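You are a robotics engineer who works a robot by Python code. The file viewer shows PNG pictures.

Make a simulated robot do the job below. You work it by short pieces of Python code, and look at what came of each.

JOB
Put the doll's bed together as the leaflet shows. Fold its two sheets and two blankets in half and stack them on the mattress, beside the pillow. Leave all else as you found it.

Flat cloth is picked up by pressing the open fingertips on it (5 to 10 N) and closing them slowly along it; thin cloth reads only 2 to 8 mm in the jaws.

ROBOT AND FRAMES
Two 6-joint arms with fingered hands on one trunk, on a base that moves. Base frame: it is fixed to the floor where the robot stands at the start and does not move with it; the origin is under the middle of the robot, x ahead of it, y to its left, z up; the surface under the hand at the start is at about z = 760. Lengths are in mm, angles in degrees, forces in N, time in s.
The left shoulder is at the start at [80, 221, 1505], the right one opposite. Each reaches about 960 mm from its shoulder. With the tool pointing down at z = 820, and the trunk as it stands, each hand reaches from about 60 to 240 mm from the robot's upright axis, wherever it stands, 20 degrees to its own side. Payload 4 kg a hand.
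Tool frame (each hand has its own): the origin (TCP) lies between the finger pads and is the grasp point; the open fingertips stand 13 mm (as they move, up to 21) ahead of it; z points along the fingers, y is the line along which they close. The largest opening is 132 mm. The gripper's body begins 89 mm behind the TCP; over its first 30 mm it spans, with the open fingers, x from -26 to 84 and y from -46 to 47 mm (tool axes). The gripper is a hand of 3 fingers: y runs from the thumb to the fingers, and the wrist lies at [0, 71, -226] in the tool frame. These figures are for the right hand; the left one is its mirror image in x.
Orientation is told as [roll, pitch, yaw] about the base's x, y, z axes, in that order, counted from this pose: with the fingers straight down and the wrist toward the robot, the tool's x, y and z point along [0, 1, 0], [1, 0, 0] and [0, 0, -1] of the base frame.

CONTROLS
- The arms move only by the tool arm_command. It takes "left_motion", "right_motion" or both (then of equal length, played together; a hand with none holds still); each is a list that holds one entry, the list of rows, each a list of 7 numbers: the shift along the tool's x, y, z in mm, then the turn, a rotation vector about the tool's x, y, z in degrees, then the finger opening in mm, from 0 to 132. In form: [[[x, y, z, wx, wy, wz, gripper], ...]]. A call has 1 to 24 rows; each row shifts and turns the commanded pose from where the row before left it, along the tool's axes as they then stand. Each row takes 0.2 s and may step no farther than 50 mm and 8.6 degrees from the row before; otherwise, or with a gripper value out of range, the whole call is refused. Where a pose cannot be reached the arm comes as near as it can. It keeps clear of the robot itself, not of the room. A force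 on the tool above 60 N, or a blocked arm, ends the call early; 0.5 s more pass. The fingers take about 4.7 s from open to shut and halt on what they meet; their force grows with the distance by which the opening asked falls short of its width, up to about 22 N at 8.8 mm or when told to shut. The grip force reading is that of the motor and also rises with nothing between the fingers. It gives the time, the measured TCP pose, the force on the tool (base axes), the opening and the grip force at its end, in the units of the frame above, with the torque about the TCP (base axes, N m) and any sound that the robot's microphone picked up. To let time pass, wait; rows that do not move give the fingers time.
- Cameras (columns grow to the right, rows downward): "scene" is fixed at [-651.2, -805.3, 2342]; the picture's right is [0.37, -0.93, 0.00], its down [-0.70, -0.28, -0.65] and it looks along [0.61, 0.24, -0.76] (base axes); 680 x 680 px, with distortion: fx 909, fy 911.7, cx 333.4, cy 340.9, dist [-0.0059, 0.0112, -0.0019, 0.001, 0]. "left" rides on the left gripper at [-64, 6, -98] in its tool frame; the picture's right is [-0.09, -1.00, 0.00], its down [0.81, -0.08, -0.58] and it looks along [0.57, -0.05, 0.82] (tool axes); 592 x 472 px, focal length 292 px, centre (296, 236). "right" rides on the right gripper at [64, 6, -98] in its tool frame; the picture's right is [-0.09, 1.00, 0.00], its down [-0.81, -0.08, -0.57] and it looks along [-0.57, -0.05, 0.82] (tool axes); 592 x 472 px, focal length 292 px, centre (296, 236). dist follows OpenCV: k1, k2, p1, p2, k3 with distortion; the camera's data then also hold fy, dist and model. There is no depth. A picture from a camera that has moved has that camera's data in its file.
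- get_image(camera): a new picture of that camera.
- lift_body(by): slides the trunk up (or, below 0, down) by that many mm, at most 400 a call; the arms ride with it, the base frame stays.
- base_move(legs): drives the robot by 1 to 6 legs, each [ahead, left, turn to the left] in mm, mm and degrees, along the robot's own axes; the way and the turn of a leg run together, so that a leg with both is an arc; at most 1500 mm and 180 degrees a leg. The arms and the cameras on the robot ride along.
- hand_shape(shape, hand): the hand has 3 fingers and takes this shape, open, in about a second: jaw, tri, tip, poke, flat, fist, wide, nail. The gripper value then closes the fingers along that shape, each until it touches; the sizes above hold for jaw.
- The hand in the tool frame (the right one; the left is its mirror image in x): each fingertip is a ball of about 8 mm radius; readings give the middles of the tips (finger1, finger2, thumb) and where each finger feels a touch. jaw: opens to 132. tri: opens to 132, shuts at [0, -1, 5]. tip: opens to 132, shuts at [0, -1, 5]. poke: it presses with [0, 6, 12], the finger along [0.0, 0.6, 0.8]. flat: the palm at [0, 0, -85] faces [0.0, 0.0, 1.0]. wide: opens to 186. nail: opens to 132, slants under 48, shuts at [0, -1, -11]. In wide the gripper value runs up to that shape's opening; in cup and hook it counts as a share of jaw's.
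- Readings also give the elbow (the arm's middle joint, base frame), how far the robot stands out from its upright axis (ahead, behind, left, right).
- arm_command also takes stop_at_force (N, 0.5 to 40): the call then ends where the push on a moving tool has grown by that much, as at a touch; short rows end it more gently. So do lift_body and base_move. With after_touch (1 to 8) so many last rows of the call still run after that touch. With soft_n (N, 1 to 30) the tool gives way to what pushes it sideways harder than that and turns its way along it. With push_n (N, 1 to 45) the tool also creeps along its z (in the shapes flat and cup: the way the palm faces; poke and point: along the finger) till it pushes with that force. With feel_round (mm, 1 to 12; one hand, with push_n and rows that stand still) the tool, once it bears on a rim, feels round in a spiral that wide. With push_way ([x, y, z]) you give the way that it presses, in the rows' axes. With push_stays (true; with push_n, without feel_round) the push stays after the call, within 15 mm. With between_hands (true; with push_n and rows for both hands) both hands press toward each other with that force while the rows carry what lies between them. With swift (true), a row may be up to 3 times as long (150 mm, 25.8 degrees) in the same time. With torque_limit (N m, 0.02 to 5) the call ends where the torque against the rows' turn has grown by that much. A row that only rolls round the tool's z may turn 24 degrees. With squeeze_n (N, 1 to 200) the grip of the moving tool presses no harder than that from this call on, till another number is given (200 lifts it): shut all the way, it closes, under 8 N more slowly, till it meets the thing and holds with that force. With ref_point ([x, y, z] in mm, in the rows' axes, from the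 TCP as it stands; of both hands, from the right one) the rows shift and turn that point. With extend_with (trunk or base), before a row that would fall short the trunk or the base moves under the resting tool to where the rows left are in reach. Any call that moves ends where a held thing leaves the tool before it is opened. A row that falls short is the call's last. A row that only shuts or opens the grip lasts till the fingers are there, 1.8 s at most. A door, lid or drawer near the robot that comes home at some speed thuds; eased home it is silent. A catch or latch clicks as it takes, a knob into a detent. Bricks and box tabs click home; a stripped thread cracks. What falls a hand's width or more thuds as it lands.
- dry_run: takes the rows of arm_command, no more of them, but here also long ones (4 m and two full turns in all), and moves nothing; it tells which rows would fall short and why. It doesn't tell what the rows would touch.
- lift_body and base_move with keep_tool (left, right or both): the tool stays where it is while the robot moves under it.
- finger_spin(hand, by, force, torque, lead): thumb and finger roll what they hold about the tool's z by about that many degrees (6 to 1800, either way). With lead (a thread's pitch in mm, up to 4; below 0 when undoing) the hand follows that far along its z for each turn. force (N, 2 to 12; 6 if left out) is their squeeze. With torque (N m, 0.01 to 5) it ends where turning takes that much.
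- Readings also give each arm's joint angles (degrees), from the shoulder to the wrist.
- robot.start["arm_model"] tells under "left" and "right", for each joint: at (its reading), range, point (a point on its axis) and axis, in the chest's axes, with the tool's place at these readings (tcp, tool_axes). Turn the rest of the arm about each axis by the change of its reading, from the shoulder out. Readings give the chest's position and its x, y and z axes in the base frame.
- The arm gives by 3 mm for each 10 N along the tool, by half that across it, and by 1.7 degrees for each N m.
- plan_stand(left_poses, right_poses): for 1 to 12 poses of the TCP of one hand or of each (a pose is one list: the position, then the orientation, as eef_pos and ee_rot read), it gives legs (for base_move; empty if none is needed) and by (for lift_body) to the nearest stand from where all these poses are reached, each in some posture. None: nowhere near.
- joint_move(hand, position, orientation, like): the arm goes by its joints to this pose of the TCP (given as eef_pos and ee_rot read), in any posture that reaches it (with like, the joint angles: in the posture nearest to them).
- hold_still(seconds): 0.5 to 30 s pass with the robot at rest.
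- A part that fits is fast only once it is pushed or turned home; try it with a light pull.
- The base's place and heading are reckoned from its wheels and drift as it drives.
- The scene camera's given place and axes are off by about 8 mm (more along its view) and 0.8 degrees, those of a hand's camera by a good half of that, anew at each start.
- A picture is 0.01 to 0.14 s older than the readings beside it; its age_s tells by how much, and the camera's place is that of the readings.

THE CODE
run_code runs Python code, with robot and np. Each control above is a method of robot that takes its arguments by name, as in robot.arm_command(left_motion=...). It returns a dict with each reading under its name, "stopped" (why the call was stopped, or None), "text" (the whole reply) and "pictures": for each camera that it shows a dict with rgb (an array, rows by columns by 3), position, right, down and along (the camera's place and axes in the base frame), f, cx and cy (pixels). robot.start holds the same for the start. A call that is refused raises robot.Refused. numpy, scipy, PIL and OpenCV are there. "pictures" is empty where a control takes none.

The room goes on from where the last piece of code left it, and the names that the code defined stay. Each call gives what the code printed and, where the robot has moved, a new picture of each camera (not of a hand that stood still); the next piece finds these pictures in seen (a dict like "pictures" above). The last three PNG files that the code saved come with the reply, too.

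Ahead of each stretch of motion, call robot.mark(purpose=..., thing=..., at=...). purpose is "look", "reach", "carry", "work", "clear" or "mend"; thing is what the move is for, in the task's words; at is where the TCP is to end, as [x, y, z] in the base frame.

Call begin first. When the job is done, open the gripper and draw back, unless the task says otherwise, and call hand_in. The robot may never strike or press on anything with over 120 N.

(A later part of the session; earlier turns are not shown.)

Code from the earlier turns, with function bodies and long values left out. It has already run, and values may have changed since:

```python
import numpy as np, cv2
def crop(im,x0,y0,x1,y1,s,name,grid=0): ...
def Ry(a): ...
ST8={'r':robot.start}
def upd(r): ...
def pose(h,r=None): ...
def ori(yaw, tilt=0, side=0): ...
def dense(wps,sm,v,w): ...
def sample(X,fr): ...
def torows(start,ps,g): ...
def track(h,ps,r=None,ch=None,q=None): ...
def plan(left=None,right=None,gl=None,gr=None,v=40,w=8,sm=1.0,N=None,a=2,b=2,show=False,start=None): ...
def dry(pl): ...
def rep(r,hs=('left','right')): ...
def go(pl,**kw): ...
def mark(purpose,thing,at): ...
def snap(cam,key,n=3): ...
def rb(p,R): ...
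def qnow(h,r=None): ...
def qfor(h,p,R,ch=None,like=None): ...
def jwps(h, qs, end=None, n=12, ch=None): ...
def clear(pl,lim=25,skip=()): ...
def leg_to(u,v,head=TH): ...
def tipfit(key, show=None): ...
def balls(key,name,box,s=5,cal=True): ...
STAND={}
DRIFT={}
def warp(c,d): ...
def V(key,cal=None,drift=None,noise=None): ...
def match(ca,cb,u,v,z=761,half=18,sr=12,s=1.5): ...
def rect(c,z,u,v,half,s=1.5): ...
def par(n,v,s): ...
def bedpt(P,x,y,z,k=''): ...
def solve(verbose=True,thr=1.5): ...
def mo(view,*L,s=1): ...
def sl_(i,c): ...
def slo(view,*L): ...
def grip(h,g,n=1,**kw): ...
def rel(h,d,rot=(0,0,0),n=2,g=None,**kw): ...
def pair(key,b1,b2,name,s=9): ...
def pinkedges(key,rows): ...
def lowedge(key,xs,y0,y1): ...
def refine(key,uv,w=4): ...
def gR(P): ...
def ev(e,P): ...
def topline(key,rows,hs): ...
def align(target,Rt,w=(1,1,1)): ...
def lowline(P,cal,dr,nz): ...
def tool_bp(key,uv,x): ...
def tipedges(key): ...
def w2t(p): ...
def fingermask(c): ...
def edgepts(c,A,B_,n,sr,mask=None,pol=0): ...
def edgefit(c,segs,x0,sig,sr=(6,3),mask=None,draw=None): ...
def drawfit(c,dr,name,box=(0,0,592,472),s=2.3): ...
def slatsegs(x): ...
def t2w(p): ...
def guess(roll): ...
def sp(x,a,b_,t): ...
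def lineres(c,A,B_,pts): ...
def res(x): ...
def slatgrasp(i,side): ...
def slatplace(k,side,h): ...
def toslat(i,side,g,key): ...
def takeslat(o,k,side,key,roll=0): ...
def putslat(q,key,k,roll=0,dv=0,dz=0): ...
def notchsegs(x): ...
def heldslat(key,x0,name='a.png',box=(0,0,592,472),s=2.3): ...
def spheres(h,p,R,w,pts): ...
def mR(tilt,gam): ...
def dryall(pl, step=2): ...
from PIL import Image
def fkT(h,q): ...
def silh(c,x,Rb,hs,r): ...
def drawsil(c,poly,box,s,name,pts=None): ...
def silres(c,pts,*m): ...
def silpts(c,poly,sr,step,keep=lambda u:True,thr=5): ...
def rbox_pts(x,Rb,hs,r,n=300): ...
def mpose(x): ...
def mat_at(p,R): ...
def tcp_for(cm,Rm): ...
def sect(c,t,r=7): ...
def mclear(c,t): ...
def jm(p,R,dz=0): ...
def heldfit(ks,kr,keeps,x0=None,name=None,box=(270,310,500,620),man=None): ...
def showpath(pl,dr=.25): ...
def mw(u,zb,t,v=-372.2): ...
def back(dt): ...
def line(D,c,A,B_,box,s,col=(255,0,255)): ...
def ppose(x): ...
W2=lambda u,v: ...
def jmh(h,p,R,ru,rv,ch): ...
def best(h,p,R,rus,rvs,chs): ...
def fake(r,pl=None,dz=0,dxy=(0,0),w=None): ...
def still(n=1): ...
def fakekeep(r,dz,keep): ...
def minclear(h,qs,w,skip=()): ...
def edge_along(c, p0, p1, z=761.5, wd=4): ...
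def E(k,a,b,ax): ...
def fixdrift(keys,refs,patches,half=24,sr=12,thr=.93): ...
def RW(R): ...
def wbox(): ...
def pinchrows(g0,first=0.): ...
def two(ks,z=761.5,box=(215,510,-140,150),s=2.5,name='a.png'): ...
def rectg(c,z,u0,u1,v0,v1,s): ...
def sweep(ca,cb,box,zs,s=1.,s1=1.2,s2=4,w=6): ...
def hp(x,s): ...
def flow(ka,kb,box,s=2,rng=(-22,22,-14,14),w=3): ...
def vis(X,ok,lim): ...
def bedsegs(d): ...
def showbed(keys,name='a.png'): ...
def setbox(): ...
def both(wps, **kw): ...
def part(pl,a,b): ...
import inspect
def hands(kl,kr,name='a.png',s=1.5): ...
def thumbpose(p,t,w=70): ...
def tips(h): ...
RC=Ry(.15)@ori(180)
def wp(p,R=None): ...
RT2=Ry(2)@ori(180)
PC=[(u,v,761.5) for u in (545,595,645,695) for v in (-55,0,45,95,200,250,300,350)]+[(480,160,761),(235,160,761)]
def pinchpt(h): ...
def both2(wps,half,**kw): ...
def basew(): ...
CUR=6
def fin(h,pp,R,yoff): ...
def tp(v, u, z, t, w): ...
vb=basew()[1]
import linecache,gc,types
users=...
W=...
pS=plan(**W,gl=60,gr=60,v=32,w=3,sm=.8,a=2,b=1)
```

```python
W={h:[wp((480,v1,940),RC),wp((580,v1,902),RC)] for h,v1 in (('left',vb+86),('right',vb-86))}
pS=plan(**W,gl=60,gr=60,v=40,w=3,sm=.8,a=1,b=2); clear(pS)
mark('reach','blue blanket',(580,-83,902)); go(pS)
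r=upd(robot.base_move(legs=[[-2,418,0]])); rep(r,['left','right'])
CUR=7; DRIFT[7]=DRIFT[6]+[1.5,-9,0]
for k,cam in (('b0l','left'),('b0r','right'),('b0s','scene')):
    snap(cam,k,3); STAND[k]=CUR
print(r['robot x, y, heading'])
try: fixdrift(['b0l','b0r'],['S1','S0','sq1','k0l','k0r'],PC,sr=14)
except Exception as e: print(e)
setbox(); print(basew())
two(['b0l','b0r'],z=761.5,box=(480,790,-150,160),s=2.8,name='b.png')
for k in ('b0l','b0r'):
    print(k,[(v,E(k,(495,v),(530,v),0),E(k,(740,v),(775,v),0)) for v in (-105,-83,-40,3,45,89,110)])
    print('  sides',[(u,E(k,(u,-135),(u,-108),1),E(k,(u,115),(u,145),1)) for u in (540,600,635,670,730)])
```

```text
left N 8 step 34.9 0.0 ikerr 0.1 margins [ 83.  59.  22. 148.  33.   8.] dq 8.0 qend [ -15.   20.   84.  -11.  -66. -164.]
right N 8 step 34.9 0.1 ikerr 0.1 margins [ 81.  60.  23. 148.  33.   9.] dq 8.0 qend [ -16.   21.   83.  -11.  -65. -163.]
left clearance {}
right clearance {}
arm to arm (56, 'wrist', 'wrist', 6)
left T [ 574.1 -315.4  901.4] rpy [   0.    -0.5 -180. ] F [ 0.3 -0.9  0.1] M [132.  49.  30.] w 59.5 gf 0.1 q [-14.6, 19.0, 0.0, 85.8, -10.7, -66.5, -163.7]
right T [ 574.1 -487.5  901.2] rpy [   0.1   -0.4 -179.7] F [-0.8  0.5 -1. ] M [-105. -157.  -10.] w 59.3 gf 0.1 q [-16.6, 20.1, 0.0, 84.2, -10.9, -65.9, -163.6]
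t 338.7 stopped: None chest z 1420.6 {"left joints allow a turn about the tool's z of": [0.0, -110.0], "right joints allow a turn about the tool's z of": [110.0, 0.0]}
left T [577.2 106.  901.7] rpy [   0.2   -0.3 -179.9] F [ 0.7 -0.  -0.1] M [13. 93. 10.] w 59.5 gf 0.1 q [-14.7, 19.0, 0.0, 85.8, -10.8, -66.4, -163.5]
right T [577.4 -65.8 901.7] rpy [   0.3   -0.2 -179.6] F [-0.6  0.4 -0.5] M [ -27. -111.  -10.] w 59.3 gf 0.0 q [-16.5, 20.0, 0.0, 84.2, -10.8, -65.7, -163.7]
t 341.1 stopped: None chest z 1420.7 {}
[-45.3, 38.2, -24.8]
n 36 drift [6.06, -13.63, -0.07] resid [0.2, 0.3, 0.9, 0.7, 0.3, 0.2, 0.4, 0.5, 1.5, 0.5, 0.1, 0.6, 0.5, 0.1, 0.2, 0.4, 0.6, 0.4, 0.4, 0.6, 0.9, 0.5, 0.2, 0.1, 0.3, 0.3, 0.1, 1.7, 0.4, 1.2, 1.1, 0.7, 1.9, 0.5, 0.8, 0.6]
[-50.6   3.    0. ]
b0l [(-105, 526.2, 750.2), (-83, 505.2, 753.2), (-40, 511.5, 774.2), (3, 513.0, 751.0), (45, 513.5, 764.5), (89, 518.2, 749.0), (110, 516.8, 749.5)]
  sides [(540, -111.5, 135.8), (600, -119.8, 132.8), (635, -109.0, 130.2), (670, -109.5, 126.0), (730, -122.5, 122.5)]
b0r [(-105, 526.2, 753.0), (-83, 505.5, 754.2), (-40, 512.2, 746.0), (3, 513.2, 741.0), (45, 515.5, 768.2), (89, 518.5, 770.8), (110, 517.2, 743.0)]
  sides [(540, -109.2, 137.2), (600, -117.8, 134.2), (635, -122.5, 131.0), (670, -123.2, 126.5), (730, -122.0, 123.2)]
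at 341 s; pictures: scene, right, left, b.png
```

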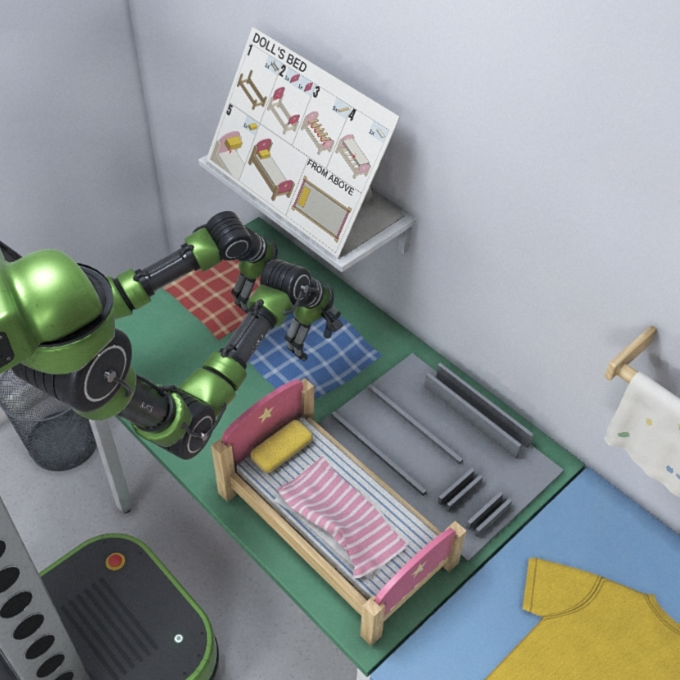

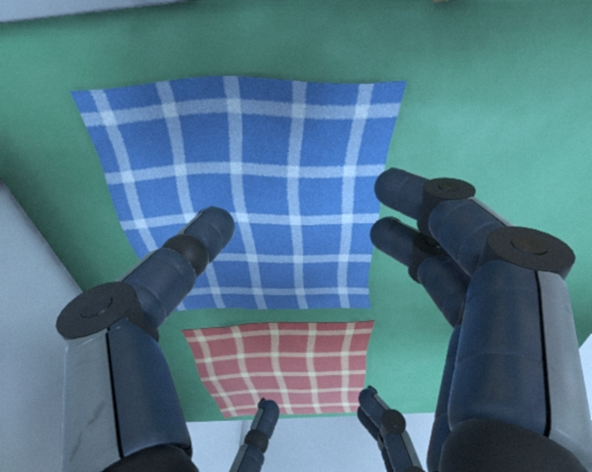

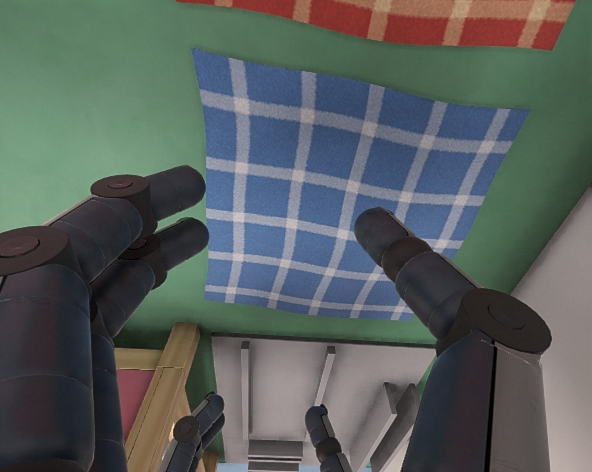

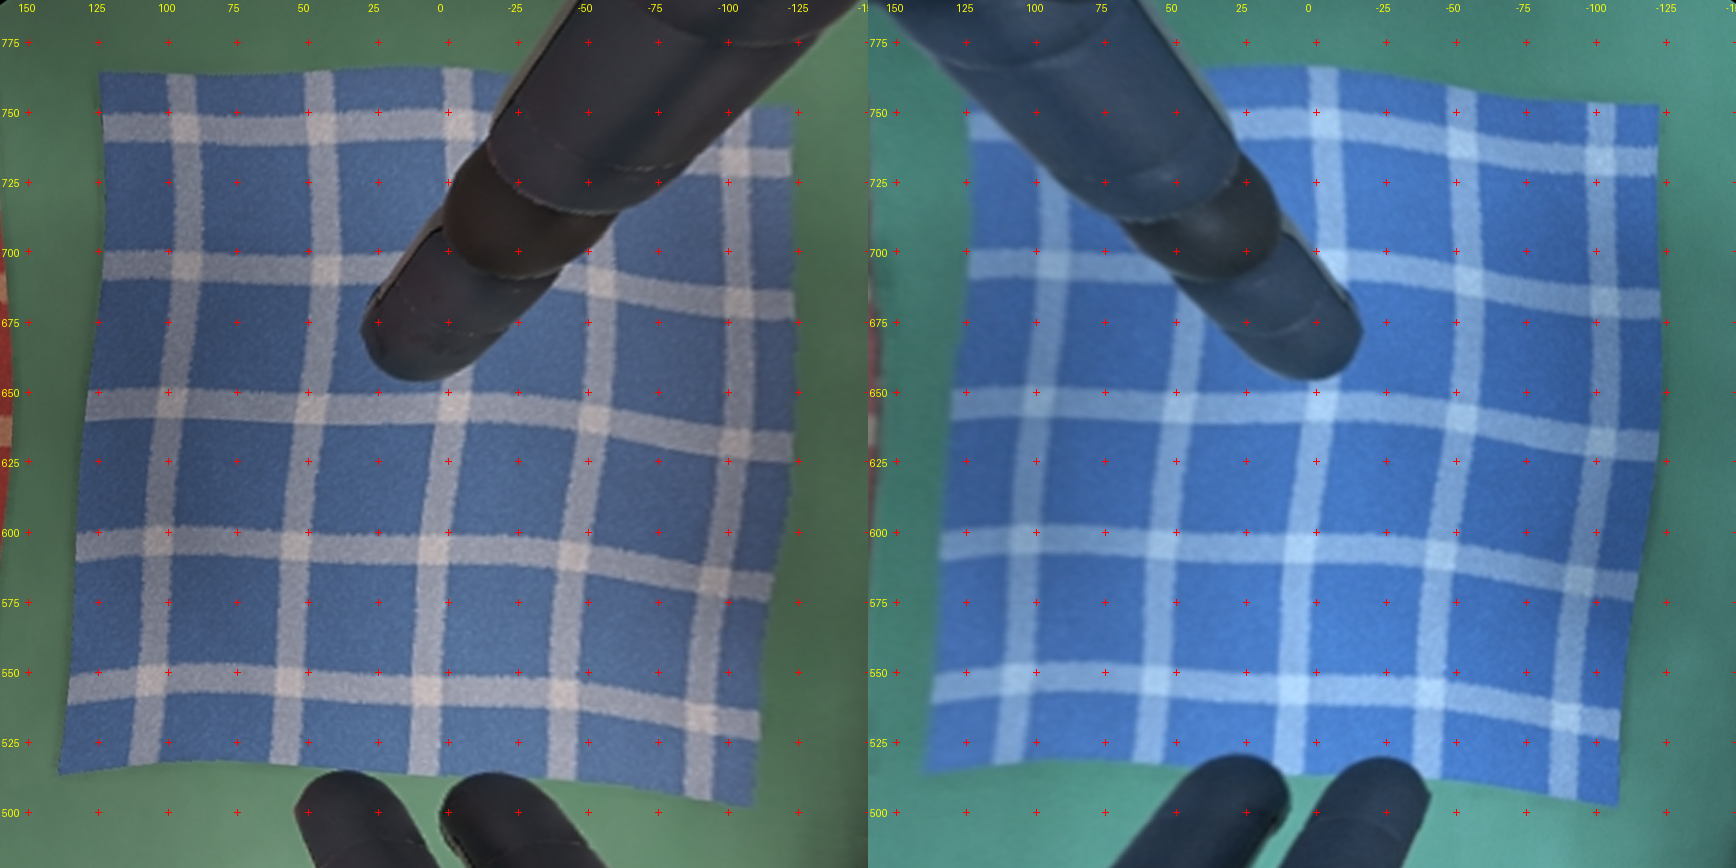

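```python
RC5=Ry(.45)@ori(180)
WL=[wp((630,91,840),RC5),wp((641.3,90,800),RC5),wp((641.3,90,777.5),RC5)]
WR=[wp((622,-81,840),RC5),wp((630.3,-82,800),RC5),wp((630.3,-82,777.5),RC5)]
pS=plan(left=WL,right=WR,gl=60,gr=60,v=30,w=3,sm=.8,a=2,b=3); clear(pS)
if dryall(pS):
    mark('reach','blue blanket',(630.3,-82,775)); go(pS); print(tips('left'),tips('right'))
    rows=[[0,0,1.5,0,0,0,60],[0,0,.5,0,0,0,60]]+[[0,0,0,0,0,0,60]]*3
    r=upd(robot.arm_command(left_motion=[rows],right_motion=[rows],push_n=8)); rep(r,['left','right']); print(tips('left'),tips('right'))
```

```text
left N 8 step 25.6 0.1 ikerr 0.2 margins [ 92.  86.  40. 149.  50.   9.] dq 8.0 qend [ -13.   33.   42.  -15.  -37. -157.]
right N 8 step 24.6 0.2 ikerr 0.2 margins [ 91.  87.  42. 150.  51.   8.] dq 7.0 qend [ -15.   32.   44.  -14.  -38. -158.]
left clearance {'table': (5, 'finger', 7), 'shelf': (17, 'flange', 1)}
right clearance {'table': (5, 'finger', 7), 'shelf': (20, 'flange', 1)}
arm to arm (56, 'wrist', 'wrist', 1)
['every row is in reach']
left T [634.8 101.7 777.6] rpy [   0.    -0.3 -179.8] F [ 0.6 -0.7 -0.2] M [116. 107.  20.] w 59.5 gf 0.0 q [-13.3, 31.8, 0.0, 44.8, -14.5, -38.4, -157.6]
right T [624.4 -70.3 777.3] rpy [  -0.1   -0.6 -180. ] F [-0.1  0.  -0.7] M [ -2. -45.  10.] w 59.3 gf 0.0 q [-15.0, 31.0, 0.0, 46.2, -14.2, -39.3, -157.8]
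t 344.0 stopped: None chest z 1420.6 {"left joints allow a turn about the tool's z of": [0.0, -40.0], "right joints allow a turn about the tool's z of": [40.0, 0.0]}
[[602.9  99.1 772.3]
 [603.   75.9 772.5]
 [681.2  87.7 773.1]] [[592.8 -96.3 771.5]
 [594.1 -71.4 772.9]
 [669.4 -83.9 772.1]]
left T [635.4 101.7 774.3] rpy [  -0.1   -0.6 -180. ] F [-1.3  1.1  8.2] M [154. 267.  10.] w 60.1 gf 0.0 q [-13.2, 33.3, 0.0, 41.4, -14.8, -37.0, -157.3]
right T [624.5 -70.2 774.7] rpy [   0.    -0.6 -179.9] F [-1.4 -1.   7.4] M [ 2. 45. 30.] w 60.1 gf 0.1 q [-14.9, 31.9, 0.0, 43.9, -14.5, -38.1, -157.5]
t 345.6 stopped: None chest z 1420.7 {'left_mean force': [-0.07, 1.24, 9.17], 'left_touch': [None, None, [2.3, -42.1, 14.4]], 'right_mean force': [-1.25, -0.31, 9.07], 'right_touch': [None, None, [-0.8, -41.8, 14.7]], "left joints allow a turn about the tool's z of": [0.0, -40.0], "right joints allow a turn about the tool's z of": [40.0, 0.0]}
[[603.5  99.2 769.2]
 [603.1  75.  769.6]
 [680.3  87.7 769.3]] [[592.5 -95.9 770. ]
 [593.5 -71.9 770.4]
 [669.5 -83.7 769.5]]
at 346 s; pictures: scene, right, left
```

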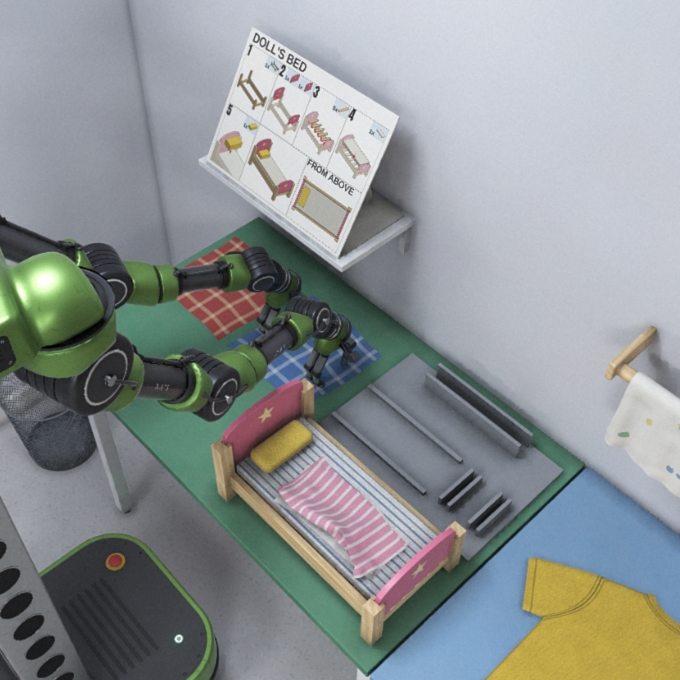

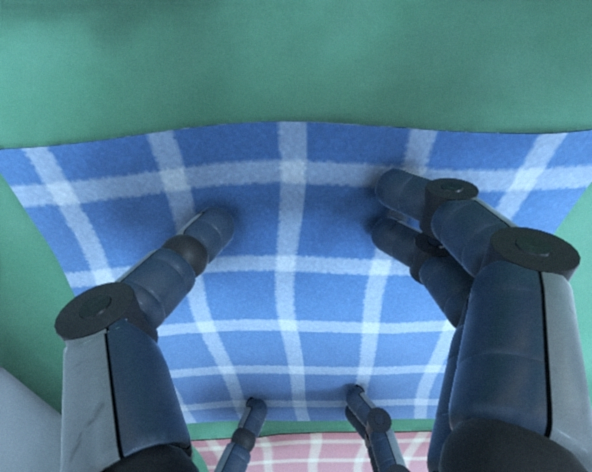

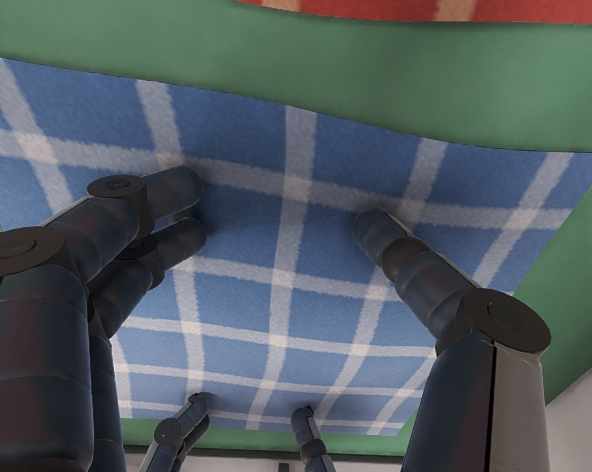

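```python
mark('work','blue blanket',(630.3,-82,774))
grip(['left','right'],34,1); print(tips('left'),tips('right'))
for k,cam in (('b1l','left'),('b1r','right')):
    snap(cam,k,3); STAND[k]=CUR
hands('b1l','b1r'); two(['b1l','b1r'],z=761.5,box=(490,780,-145,155),s=2.9,name='b.png')
```

```text
left T [635.3 101.4 772. ] rpy [   0.    -0.6 -180. ] F [-0.  -0.1  4.6] M [ 51. 155. -10.] w 20.0 gf 4.7 q [-13.2, 33.1, 0.0, 41.5, -14.8, -36.7, -157.3]
right T [624.6 -70.2 772.6] rpy [  -0.1   -0.5 -180. ] F [ 0.7 -0.5  2.7] M [ 44. -24.   0.] w 17.9 gf 2.8 q [-15.0, 31.7, 0.0, 44.0, -14.7, -37.9, -157.2]
t 347.1 stopped: None chest z 1420.6 {'left_mean force': [-1.91, 0.86, 7.46], 'right_mean force': [-1.77, 0.58, 5.32], "left joints allow a turn about the tool's z of": [0.0, -40.0], "right joints allow a turn about the tool's z of": [40.0, 0.0]}
[[[-11.8, 14.6, 3.3], [11.8, 14.4, 3.7], [0.4, -9.1, 0.8]], [[11.8, 12.0, 3.4], [-11.3, 10.9, 2.9], [0.4, -11.4, 0.5]]]
[[627.2  99.3 768.9]
 [627.4  75.7 768.5]
 [651.   87.  771.1]] [[618.9 -95.9 769.3]
 [620.  -72.8 769.8]
 [642.3 -84.5 772. ]]
at 347 s; pictures: scene, right, left, a.png, b.png
```

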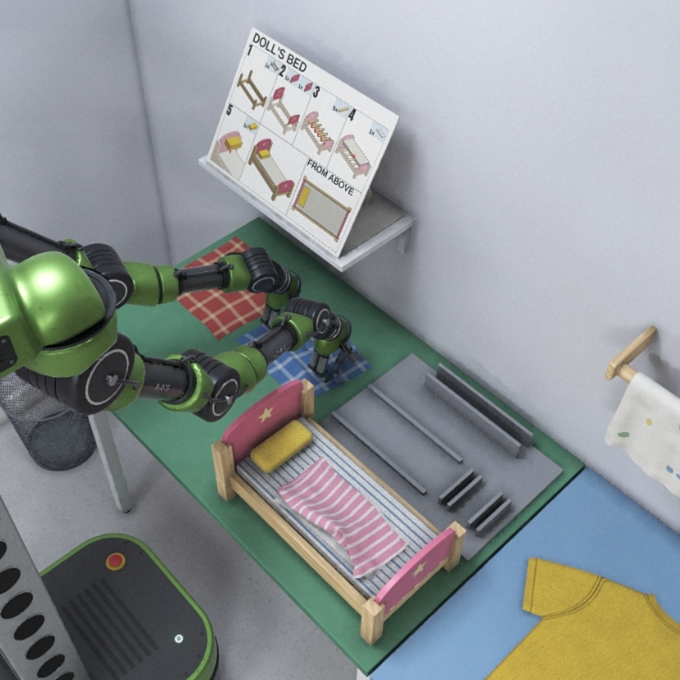

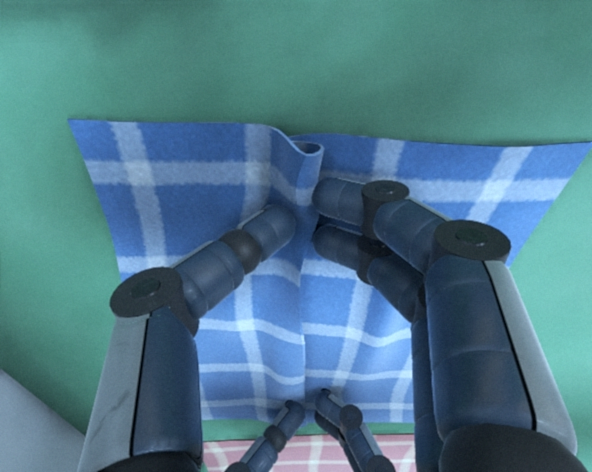

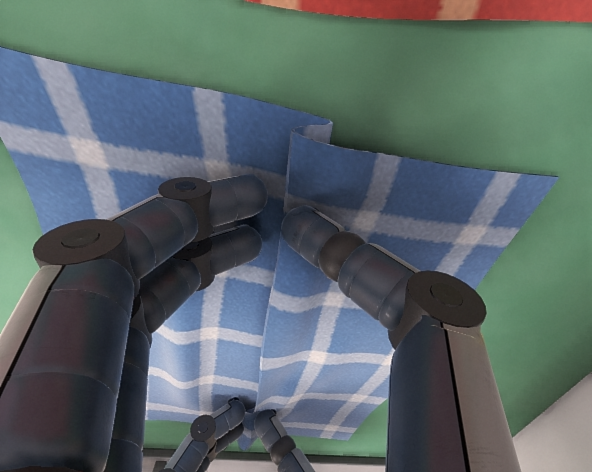

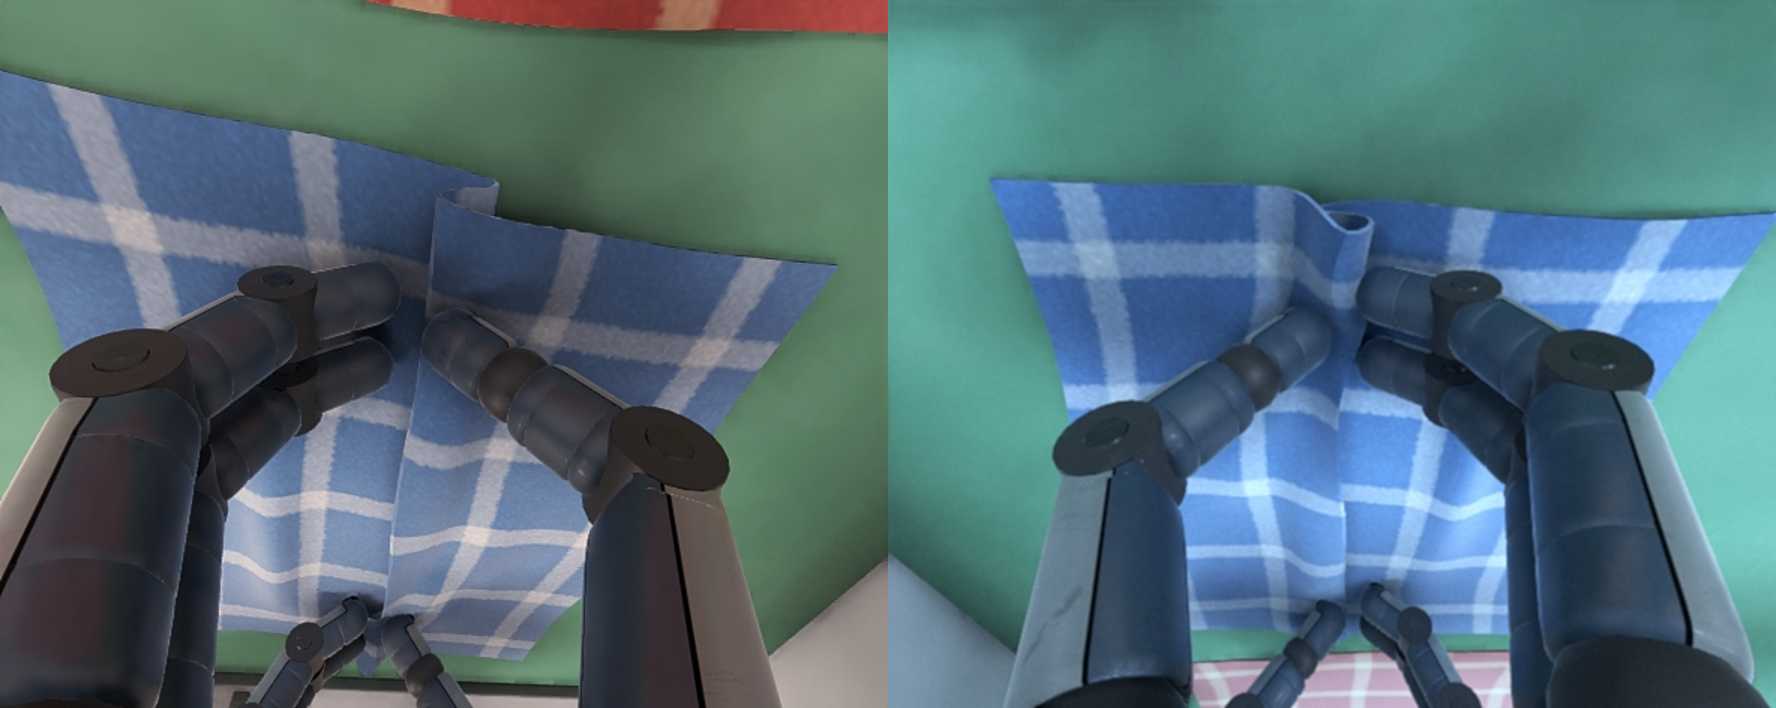

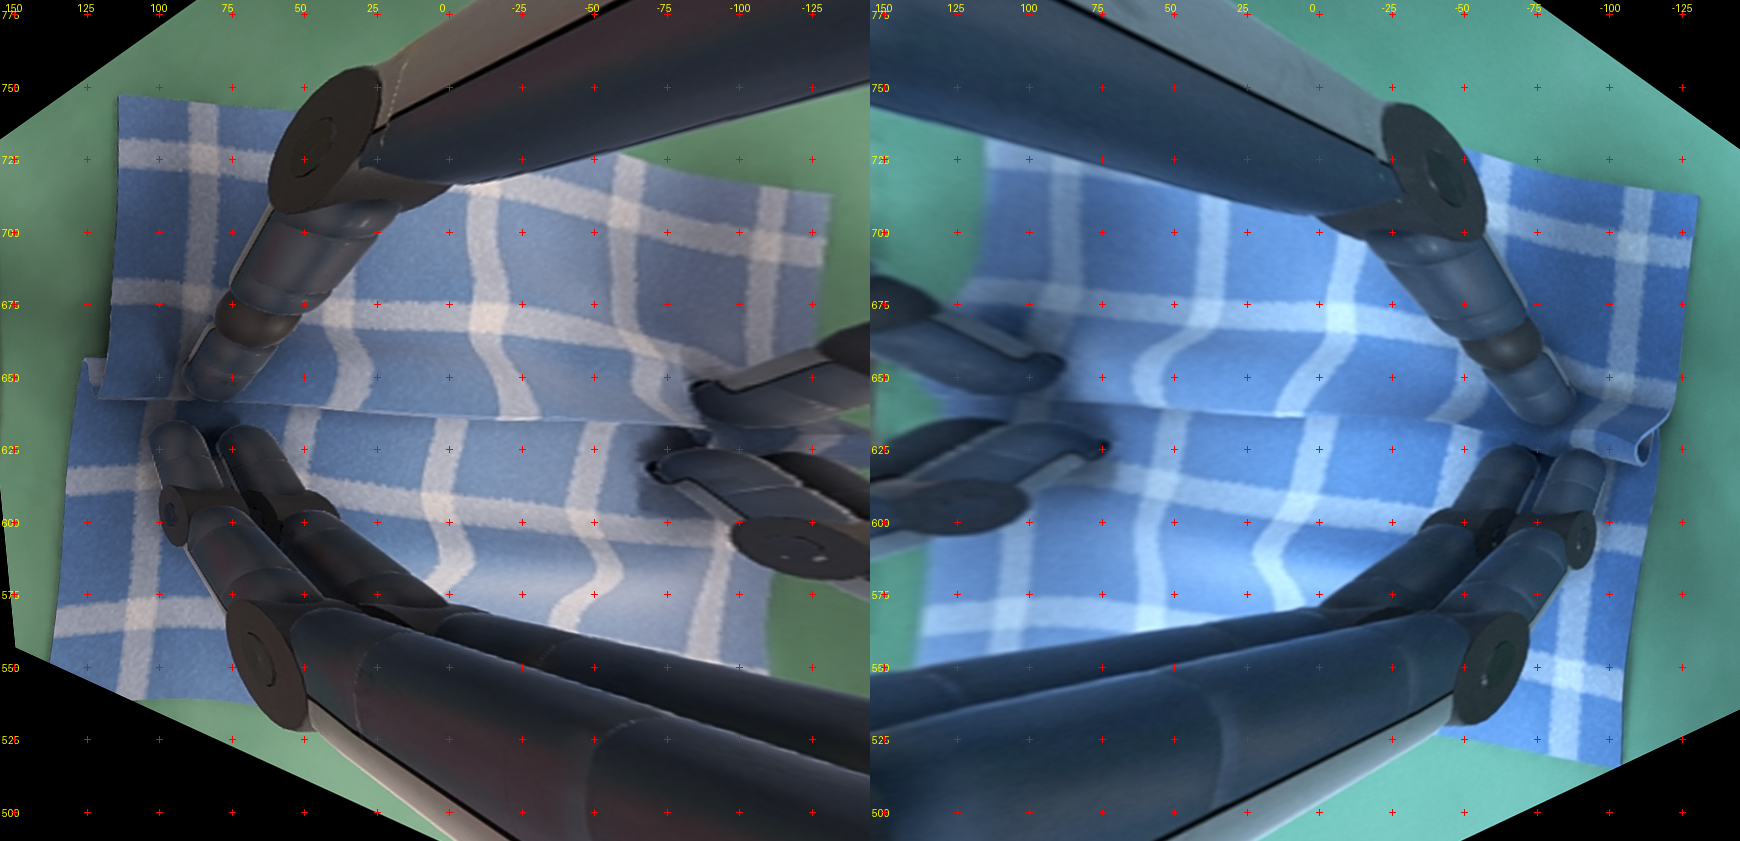

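```python
grip(['left','right'],0,1); print(tips('left'),tips('right'))
for k,cam in (('b2l','left'),('b2r','right')):
    snap(cam,k,3); STAND[k]=CUR
hands('b2l','b2r'); two(['b2l','b2r'],z=761.5,box=(490,780,-145,155),s=2.9,name='b.png')
```

```text
left T [634.6 101.6 771.1] rpy [   0.    -0.5 -180. ] F [-0.6 -0.3  3.1] M [ -3. 152.   0.] w 7.3 gf 22.0 q [-13.2, 33.0, 0.0, 41.4, -15.0, -36.6, -157.0]
right T [623.1 -70.1 772.3] rpy [  -0.1   -0.6 -180. ] F [-2.8  0.6  4. ] M [-36.   6. -10.] w 10.9 gf 21.9 q [-15.0, 31.6, 0.0, 44.1, -14.6, -38.0, -157.2]
t 348.2 stopped: None chest z 1420.7 {'left_mean force': [-0.96, -0.12, 3.5], 'right_mean force': [-1.65, 0.92, 3.83], "left joints allow a turn about the tool's z of": [0.0, -40.0], "right joints allow a turn about the tool's z of": [40.0, 0.0]}
[[[-12.0, 5.4, 1.9], [11.5, 5.7, 1.7], [0.2, 1.2, -1.7]], [[11.2, 8.1, 2.0], [-11.5, 7.4, 1.9], [-0.1, -5.0, -1.4]]]
[[635.7  99.7 769.2]
 [635.4  76.2 769.4]
 [639.9  87.5 772.8]] [[621.4 -95.2 770.4]
 [622.1 -72.5 770.5]
 [634.5 -83.9 773.6]]
at 348 s; pictures: scene, right, left, a.png, b.png
```

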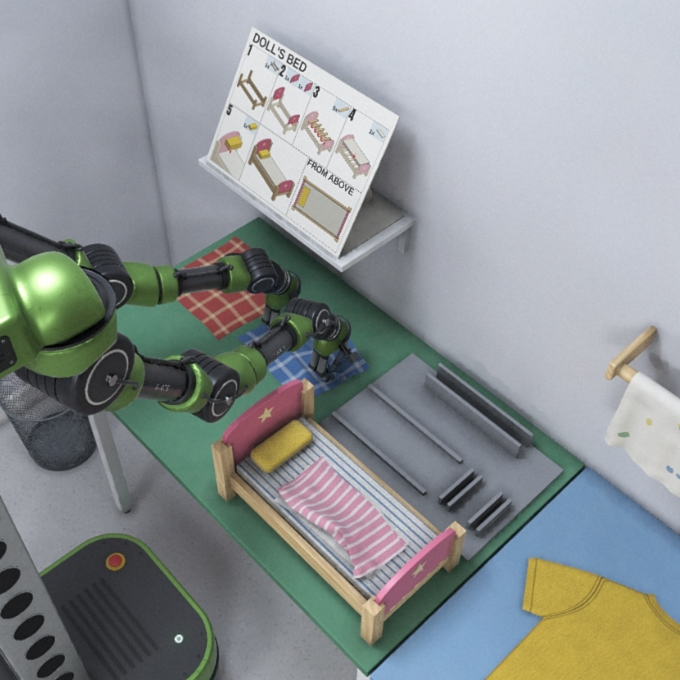

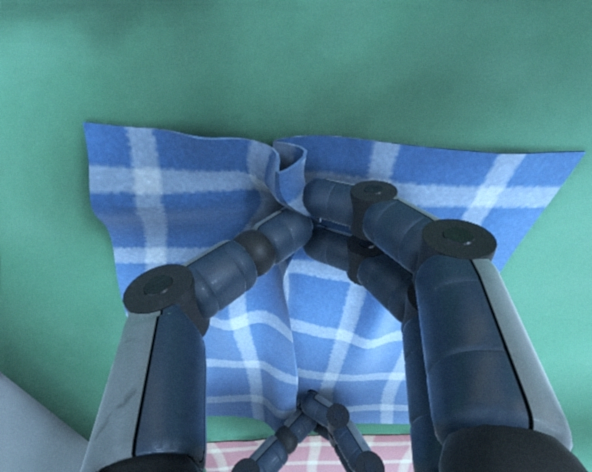

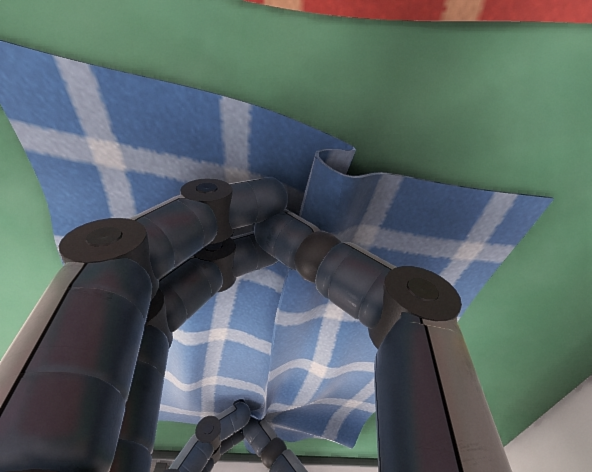

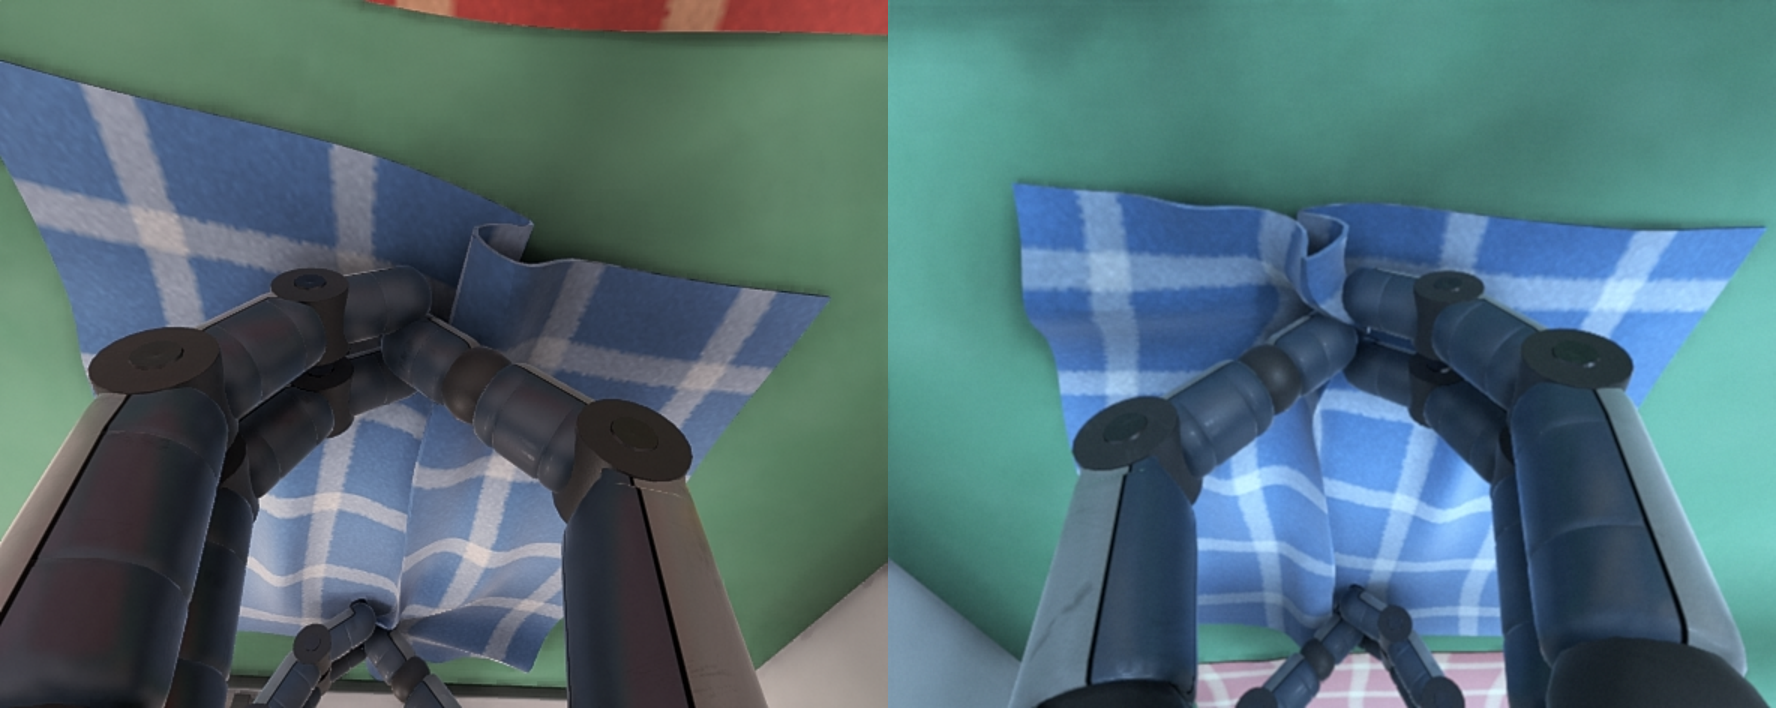

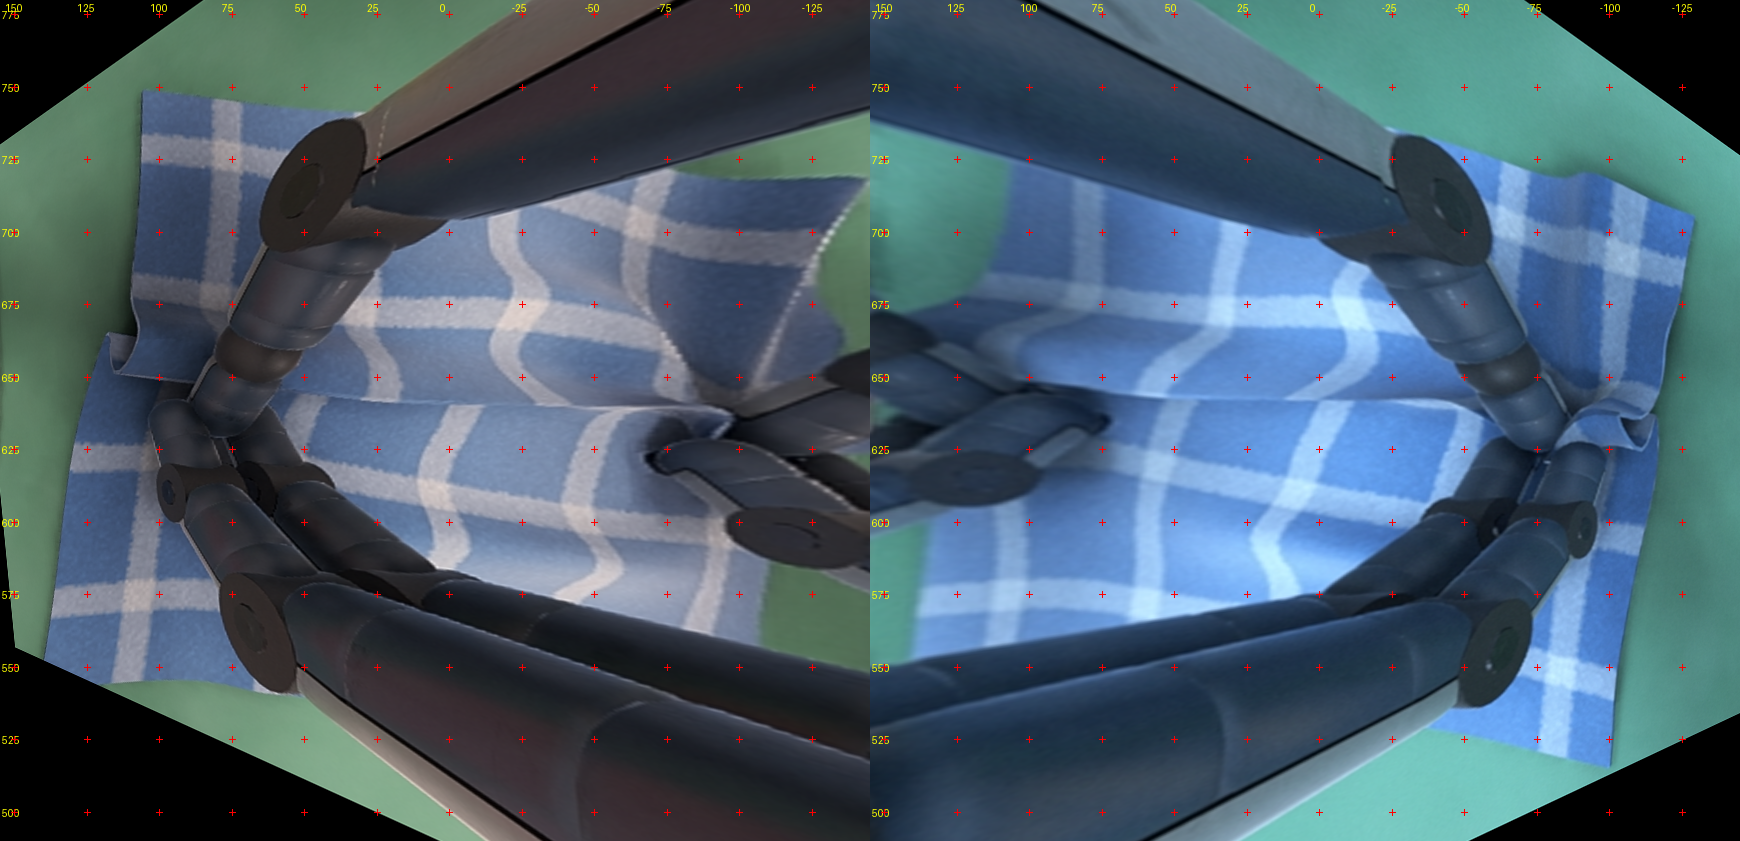

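```python
for k,cam in (('b2l','left'),('b2r','right')):
    snap(cam,k,8); STAND[k]=CUR
g=lambda k:np.clip((V(k)['rgb']/255.)**.75*290,0,255)
a=crop(g('b2l'),250,110,410,270,5.5,None); b=crop(g('b2r'),220,110,380,270,5.5,None)
I=Image.new('RGB',(a.width*2,a.height)); I.paste(a,(0,0)); I.paste(b,(a.width,0)); I.save('a.png')
a=crop(g('b2l'),170,310,330,470,5.5,None); b=crop(g('b1r'),220,110,380,270,5.5,None)
I=Image.new('RGB',(a.width*2,a.height)); I.paste(a,(0,0)); I.paste(b,(a.width,0)); I.save('b.png')
```

```text
at 348 s; pictures: a.png, b.png
```

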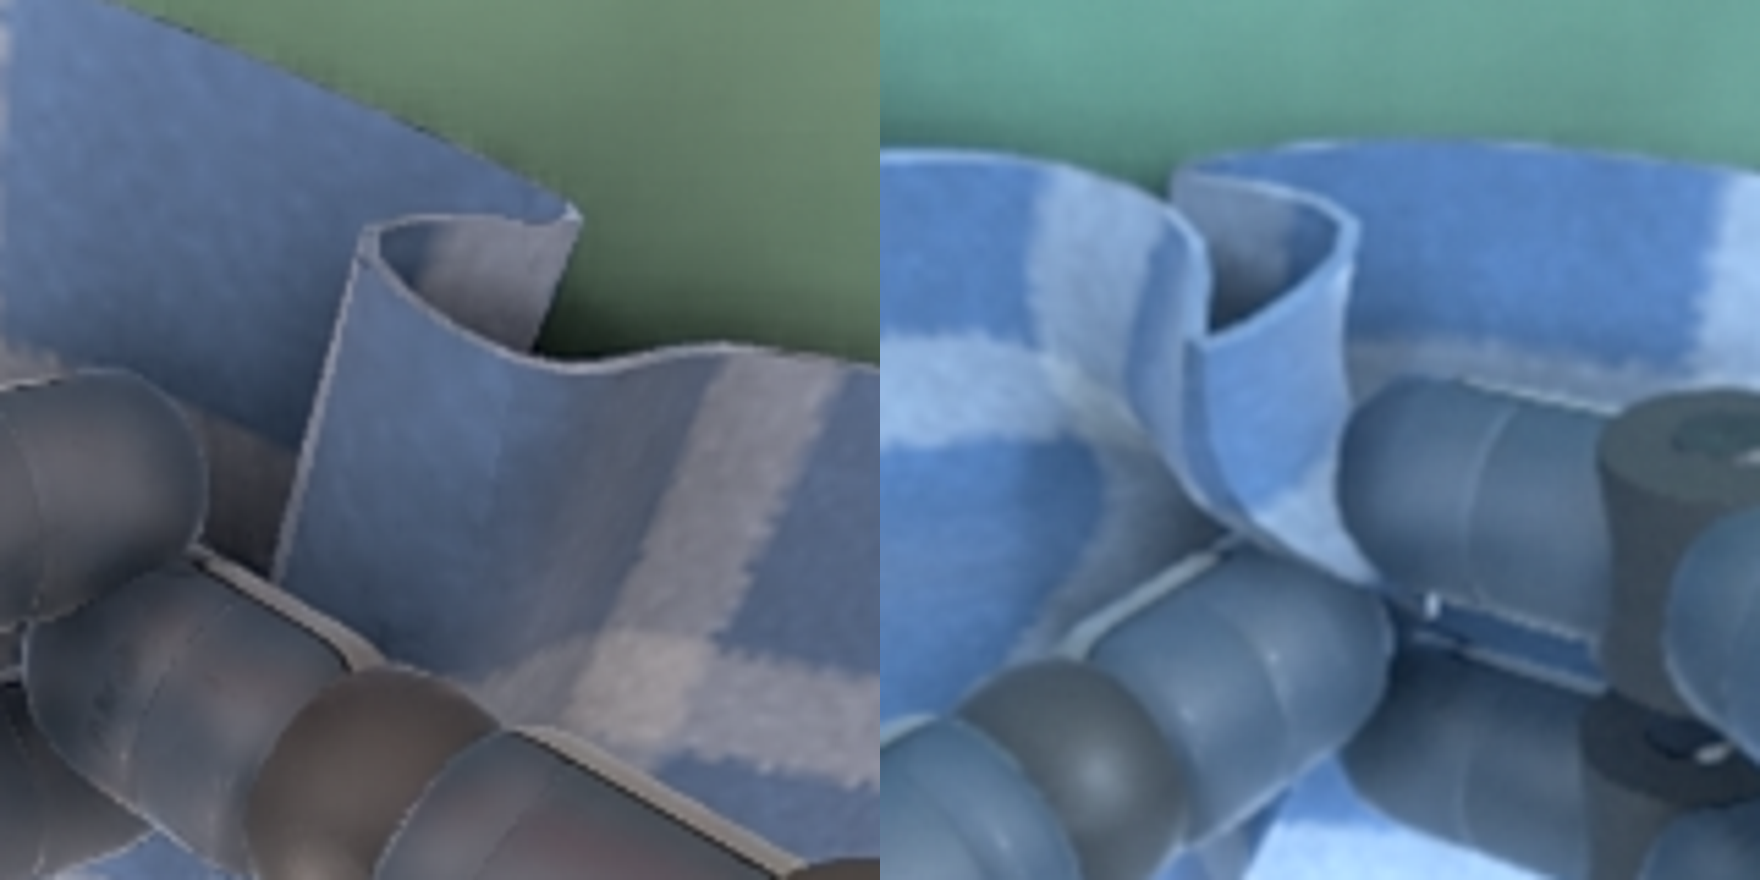

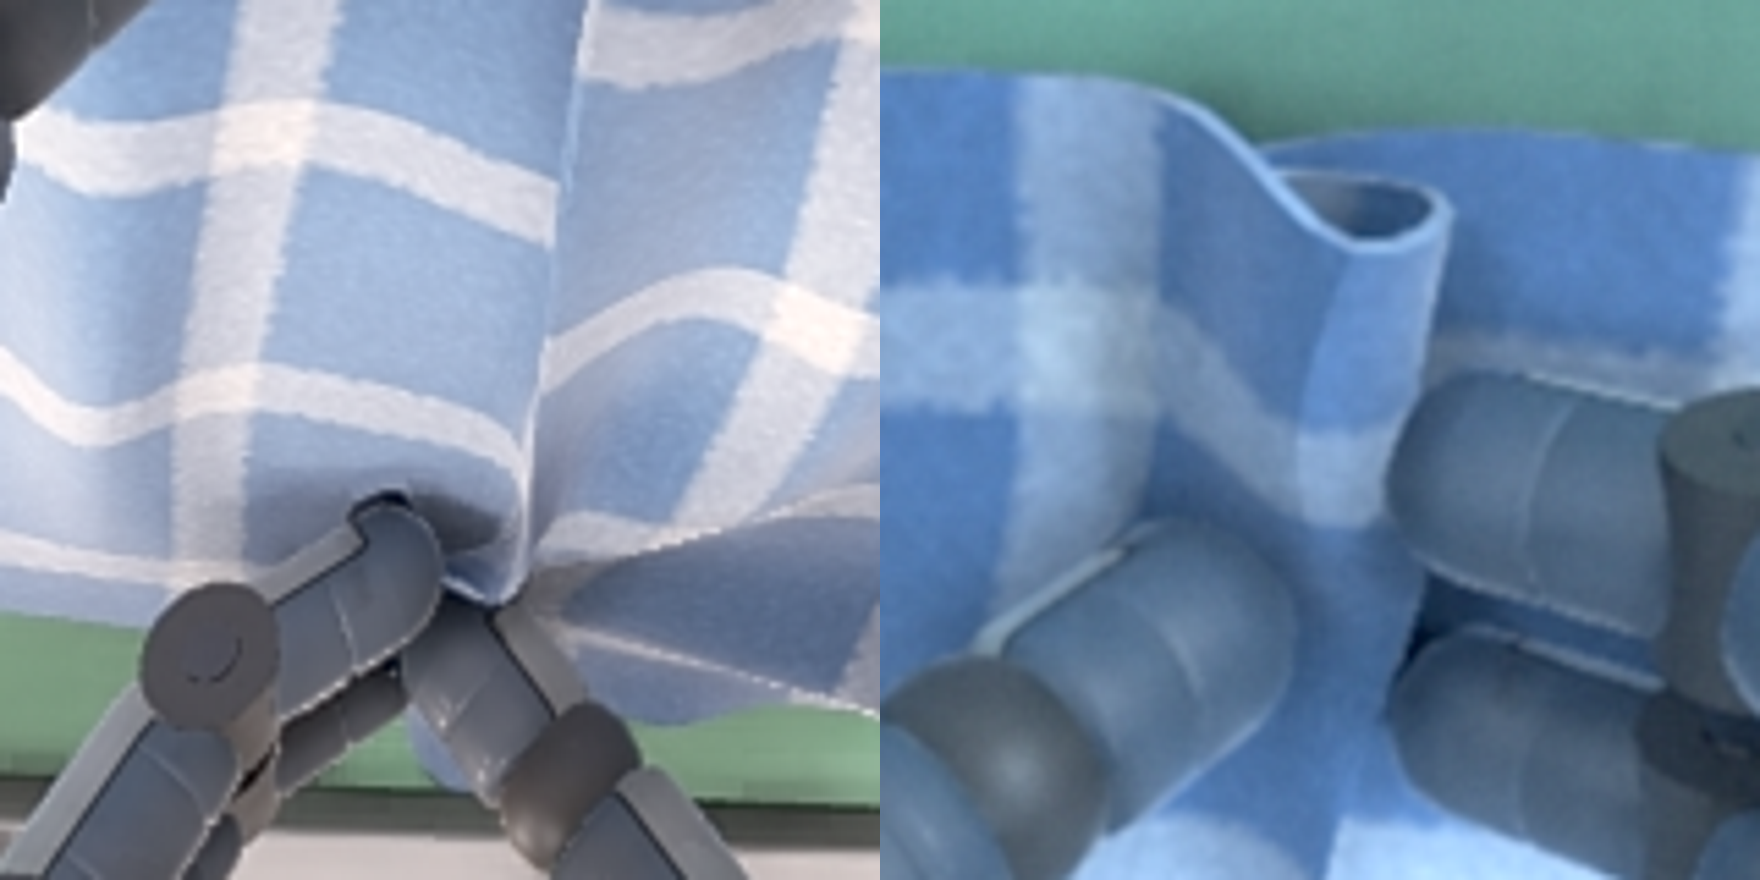

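```python
RT35=Ry(3.5)@ori(180)
WL=[wp((640,89,786),RC5),wp((630,89,794),RT2),wp((620,89,792),RT35)]
WR=[wp((629,-83,786),RC5),wp((618,-83,796),RT2),wp((603,-83,794),RT35)]
pS=plan(left=WL,right=WR,gl=88,gr=88,N=13,sm=.7,a=2,b=2); clear(pS)
for h in pS:
    for i,row in enumerate(pS[h]['rows']): row[6]=88
mark('mend','blue blanket',(603,-83,794)); go(pS); print(tips('left'),tips('right'))
for k,cam in (('b3l','left'),('b3r','right')):
    snap(cam,k,3); STAND[k]=CUR
hands('b3l','b3r'); two(['b3l','b3r'],z=761.5,box=(490,780,-145,155),s=2.9,name='b.png')
```

```text
left N 13 step 3.3 0.5 ikerr 0.1 margins [ 94.  90.  38. 149.  69.  11.] dq 1.0 qend [ -13.   29.   51.  -12.  -46. -161.]
right N 13 step 3.8 0.4 ikerr 0.1 margins [ 92.  92.  41. 149.  67.  12.] dq 1.0 qend [ -15.   27.   56.  -12.  -48. -160.]
left clearance {'table': (-1, 'finger', 0)}
right clearance {'table': (0, 'finger', 0)}
arm to arm (56, 'wrist', 'wrist', 0)
left T [614.  102.8 791.1] rpy [   0.    -3.5 -180. ] F [ 0.2 -0.2  0.3] M [42. 52. 10.] w 88.9 gf 0.0 q [-13.3, 28.6, 0.0, 53.1, -11.6, -46.4, -160.6]
right T [597.8 -69.6 792.2] rpy [  -0.1   -3.3 -180. ] F [-0.  -0.7 -0.5] M [111. -27. -10.] w 89.2 gf 0.1 q [-15.5, 26.3, 0.0, 56.9, -11.8, -47.9, -160.1]
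t 351.1 stopped: None chest z 1420.7 {"left joints allow a turn about the tool's z of": [0.0, -60.0], "right joints allow a turn about the tool's z of": [60.0, 0.0]}
[[568.5 100.4 788.5]
 [568.6  76.7 788. ]
 [674.3  88.9 783.7]] [[551.9 -95.2 790.5]
 [550.4 -71.3 790.2]
 [656.8 -84.2 785.6]]
at 351 s; pictures: scene, right, left, a.png, b.png
```

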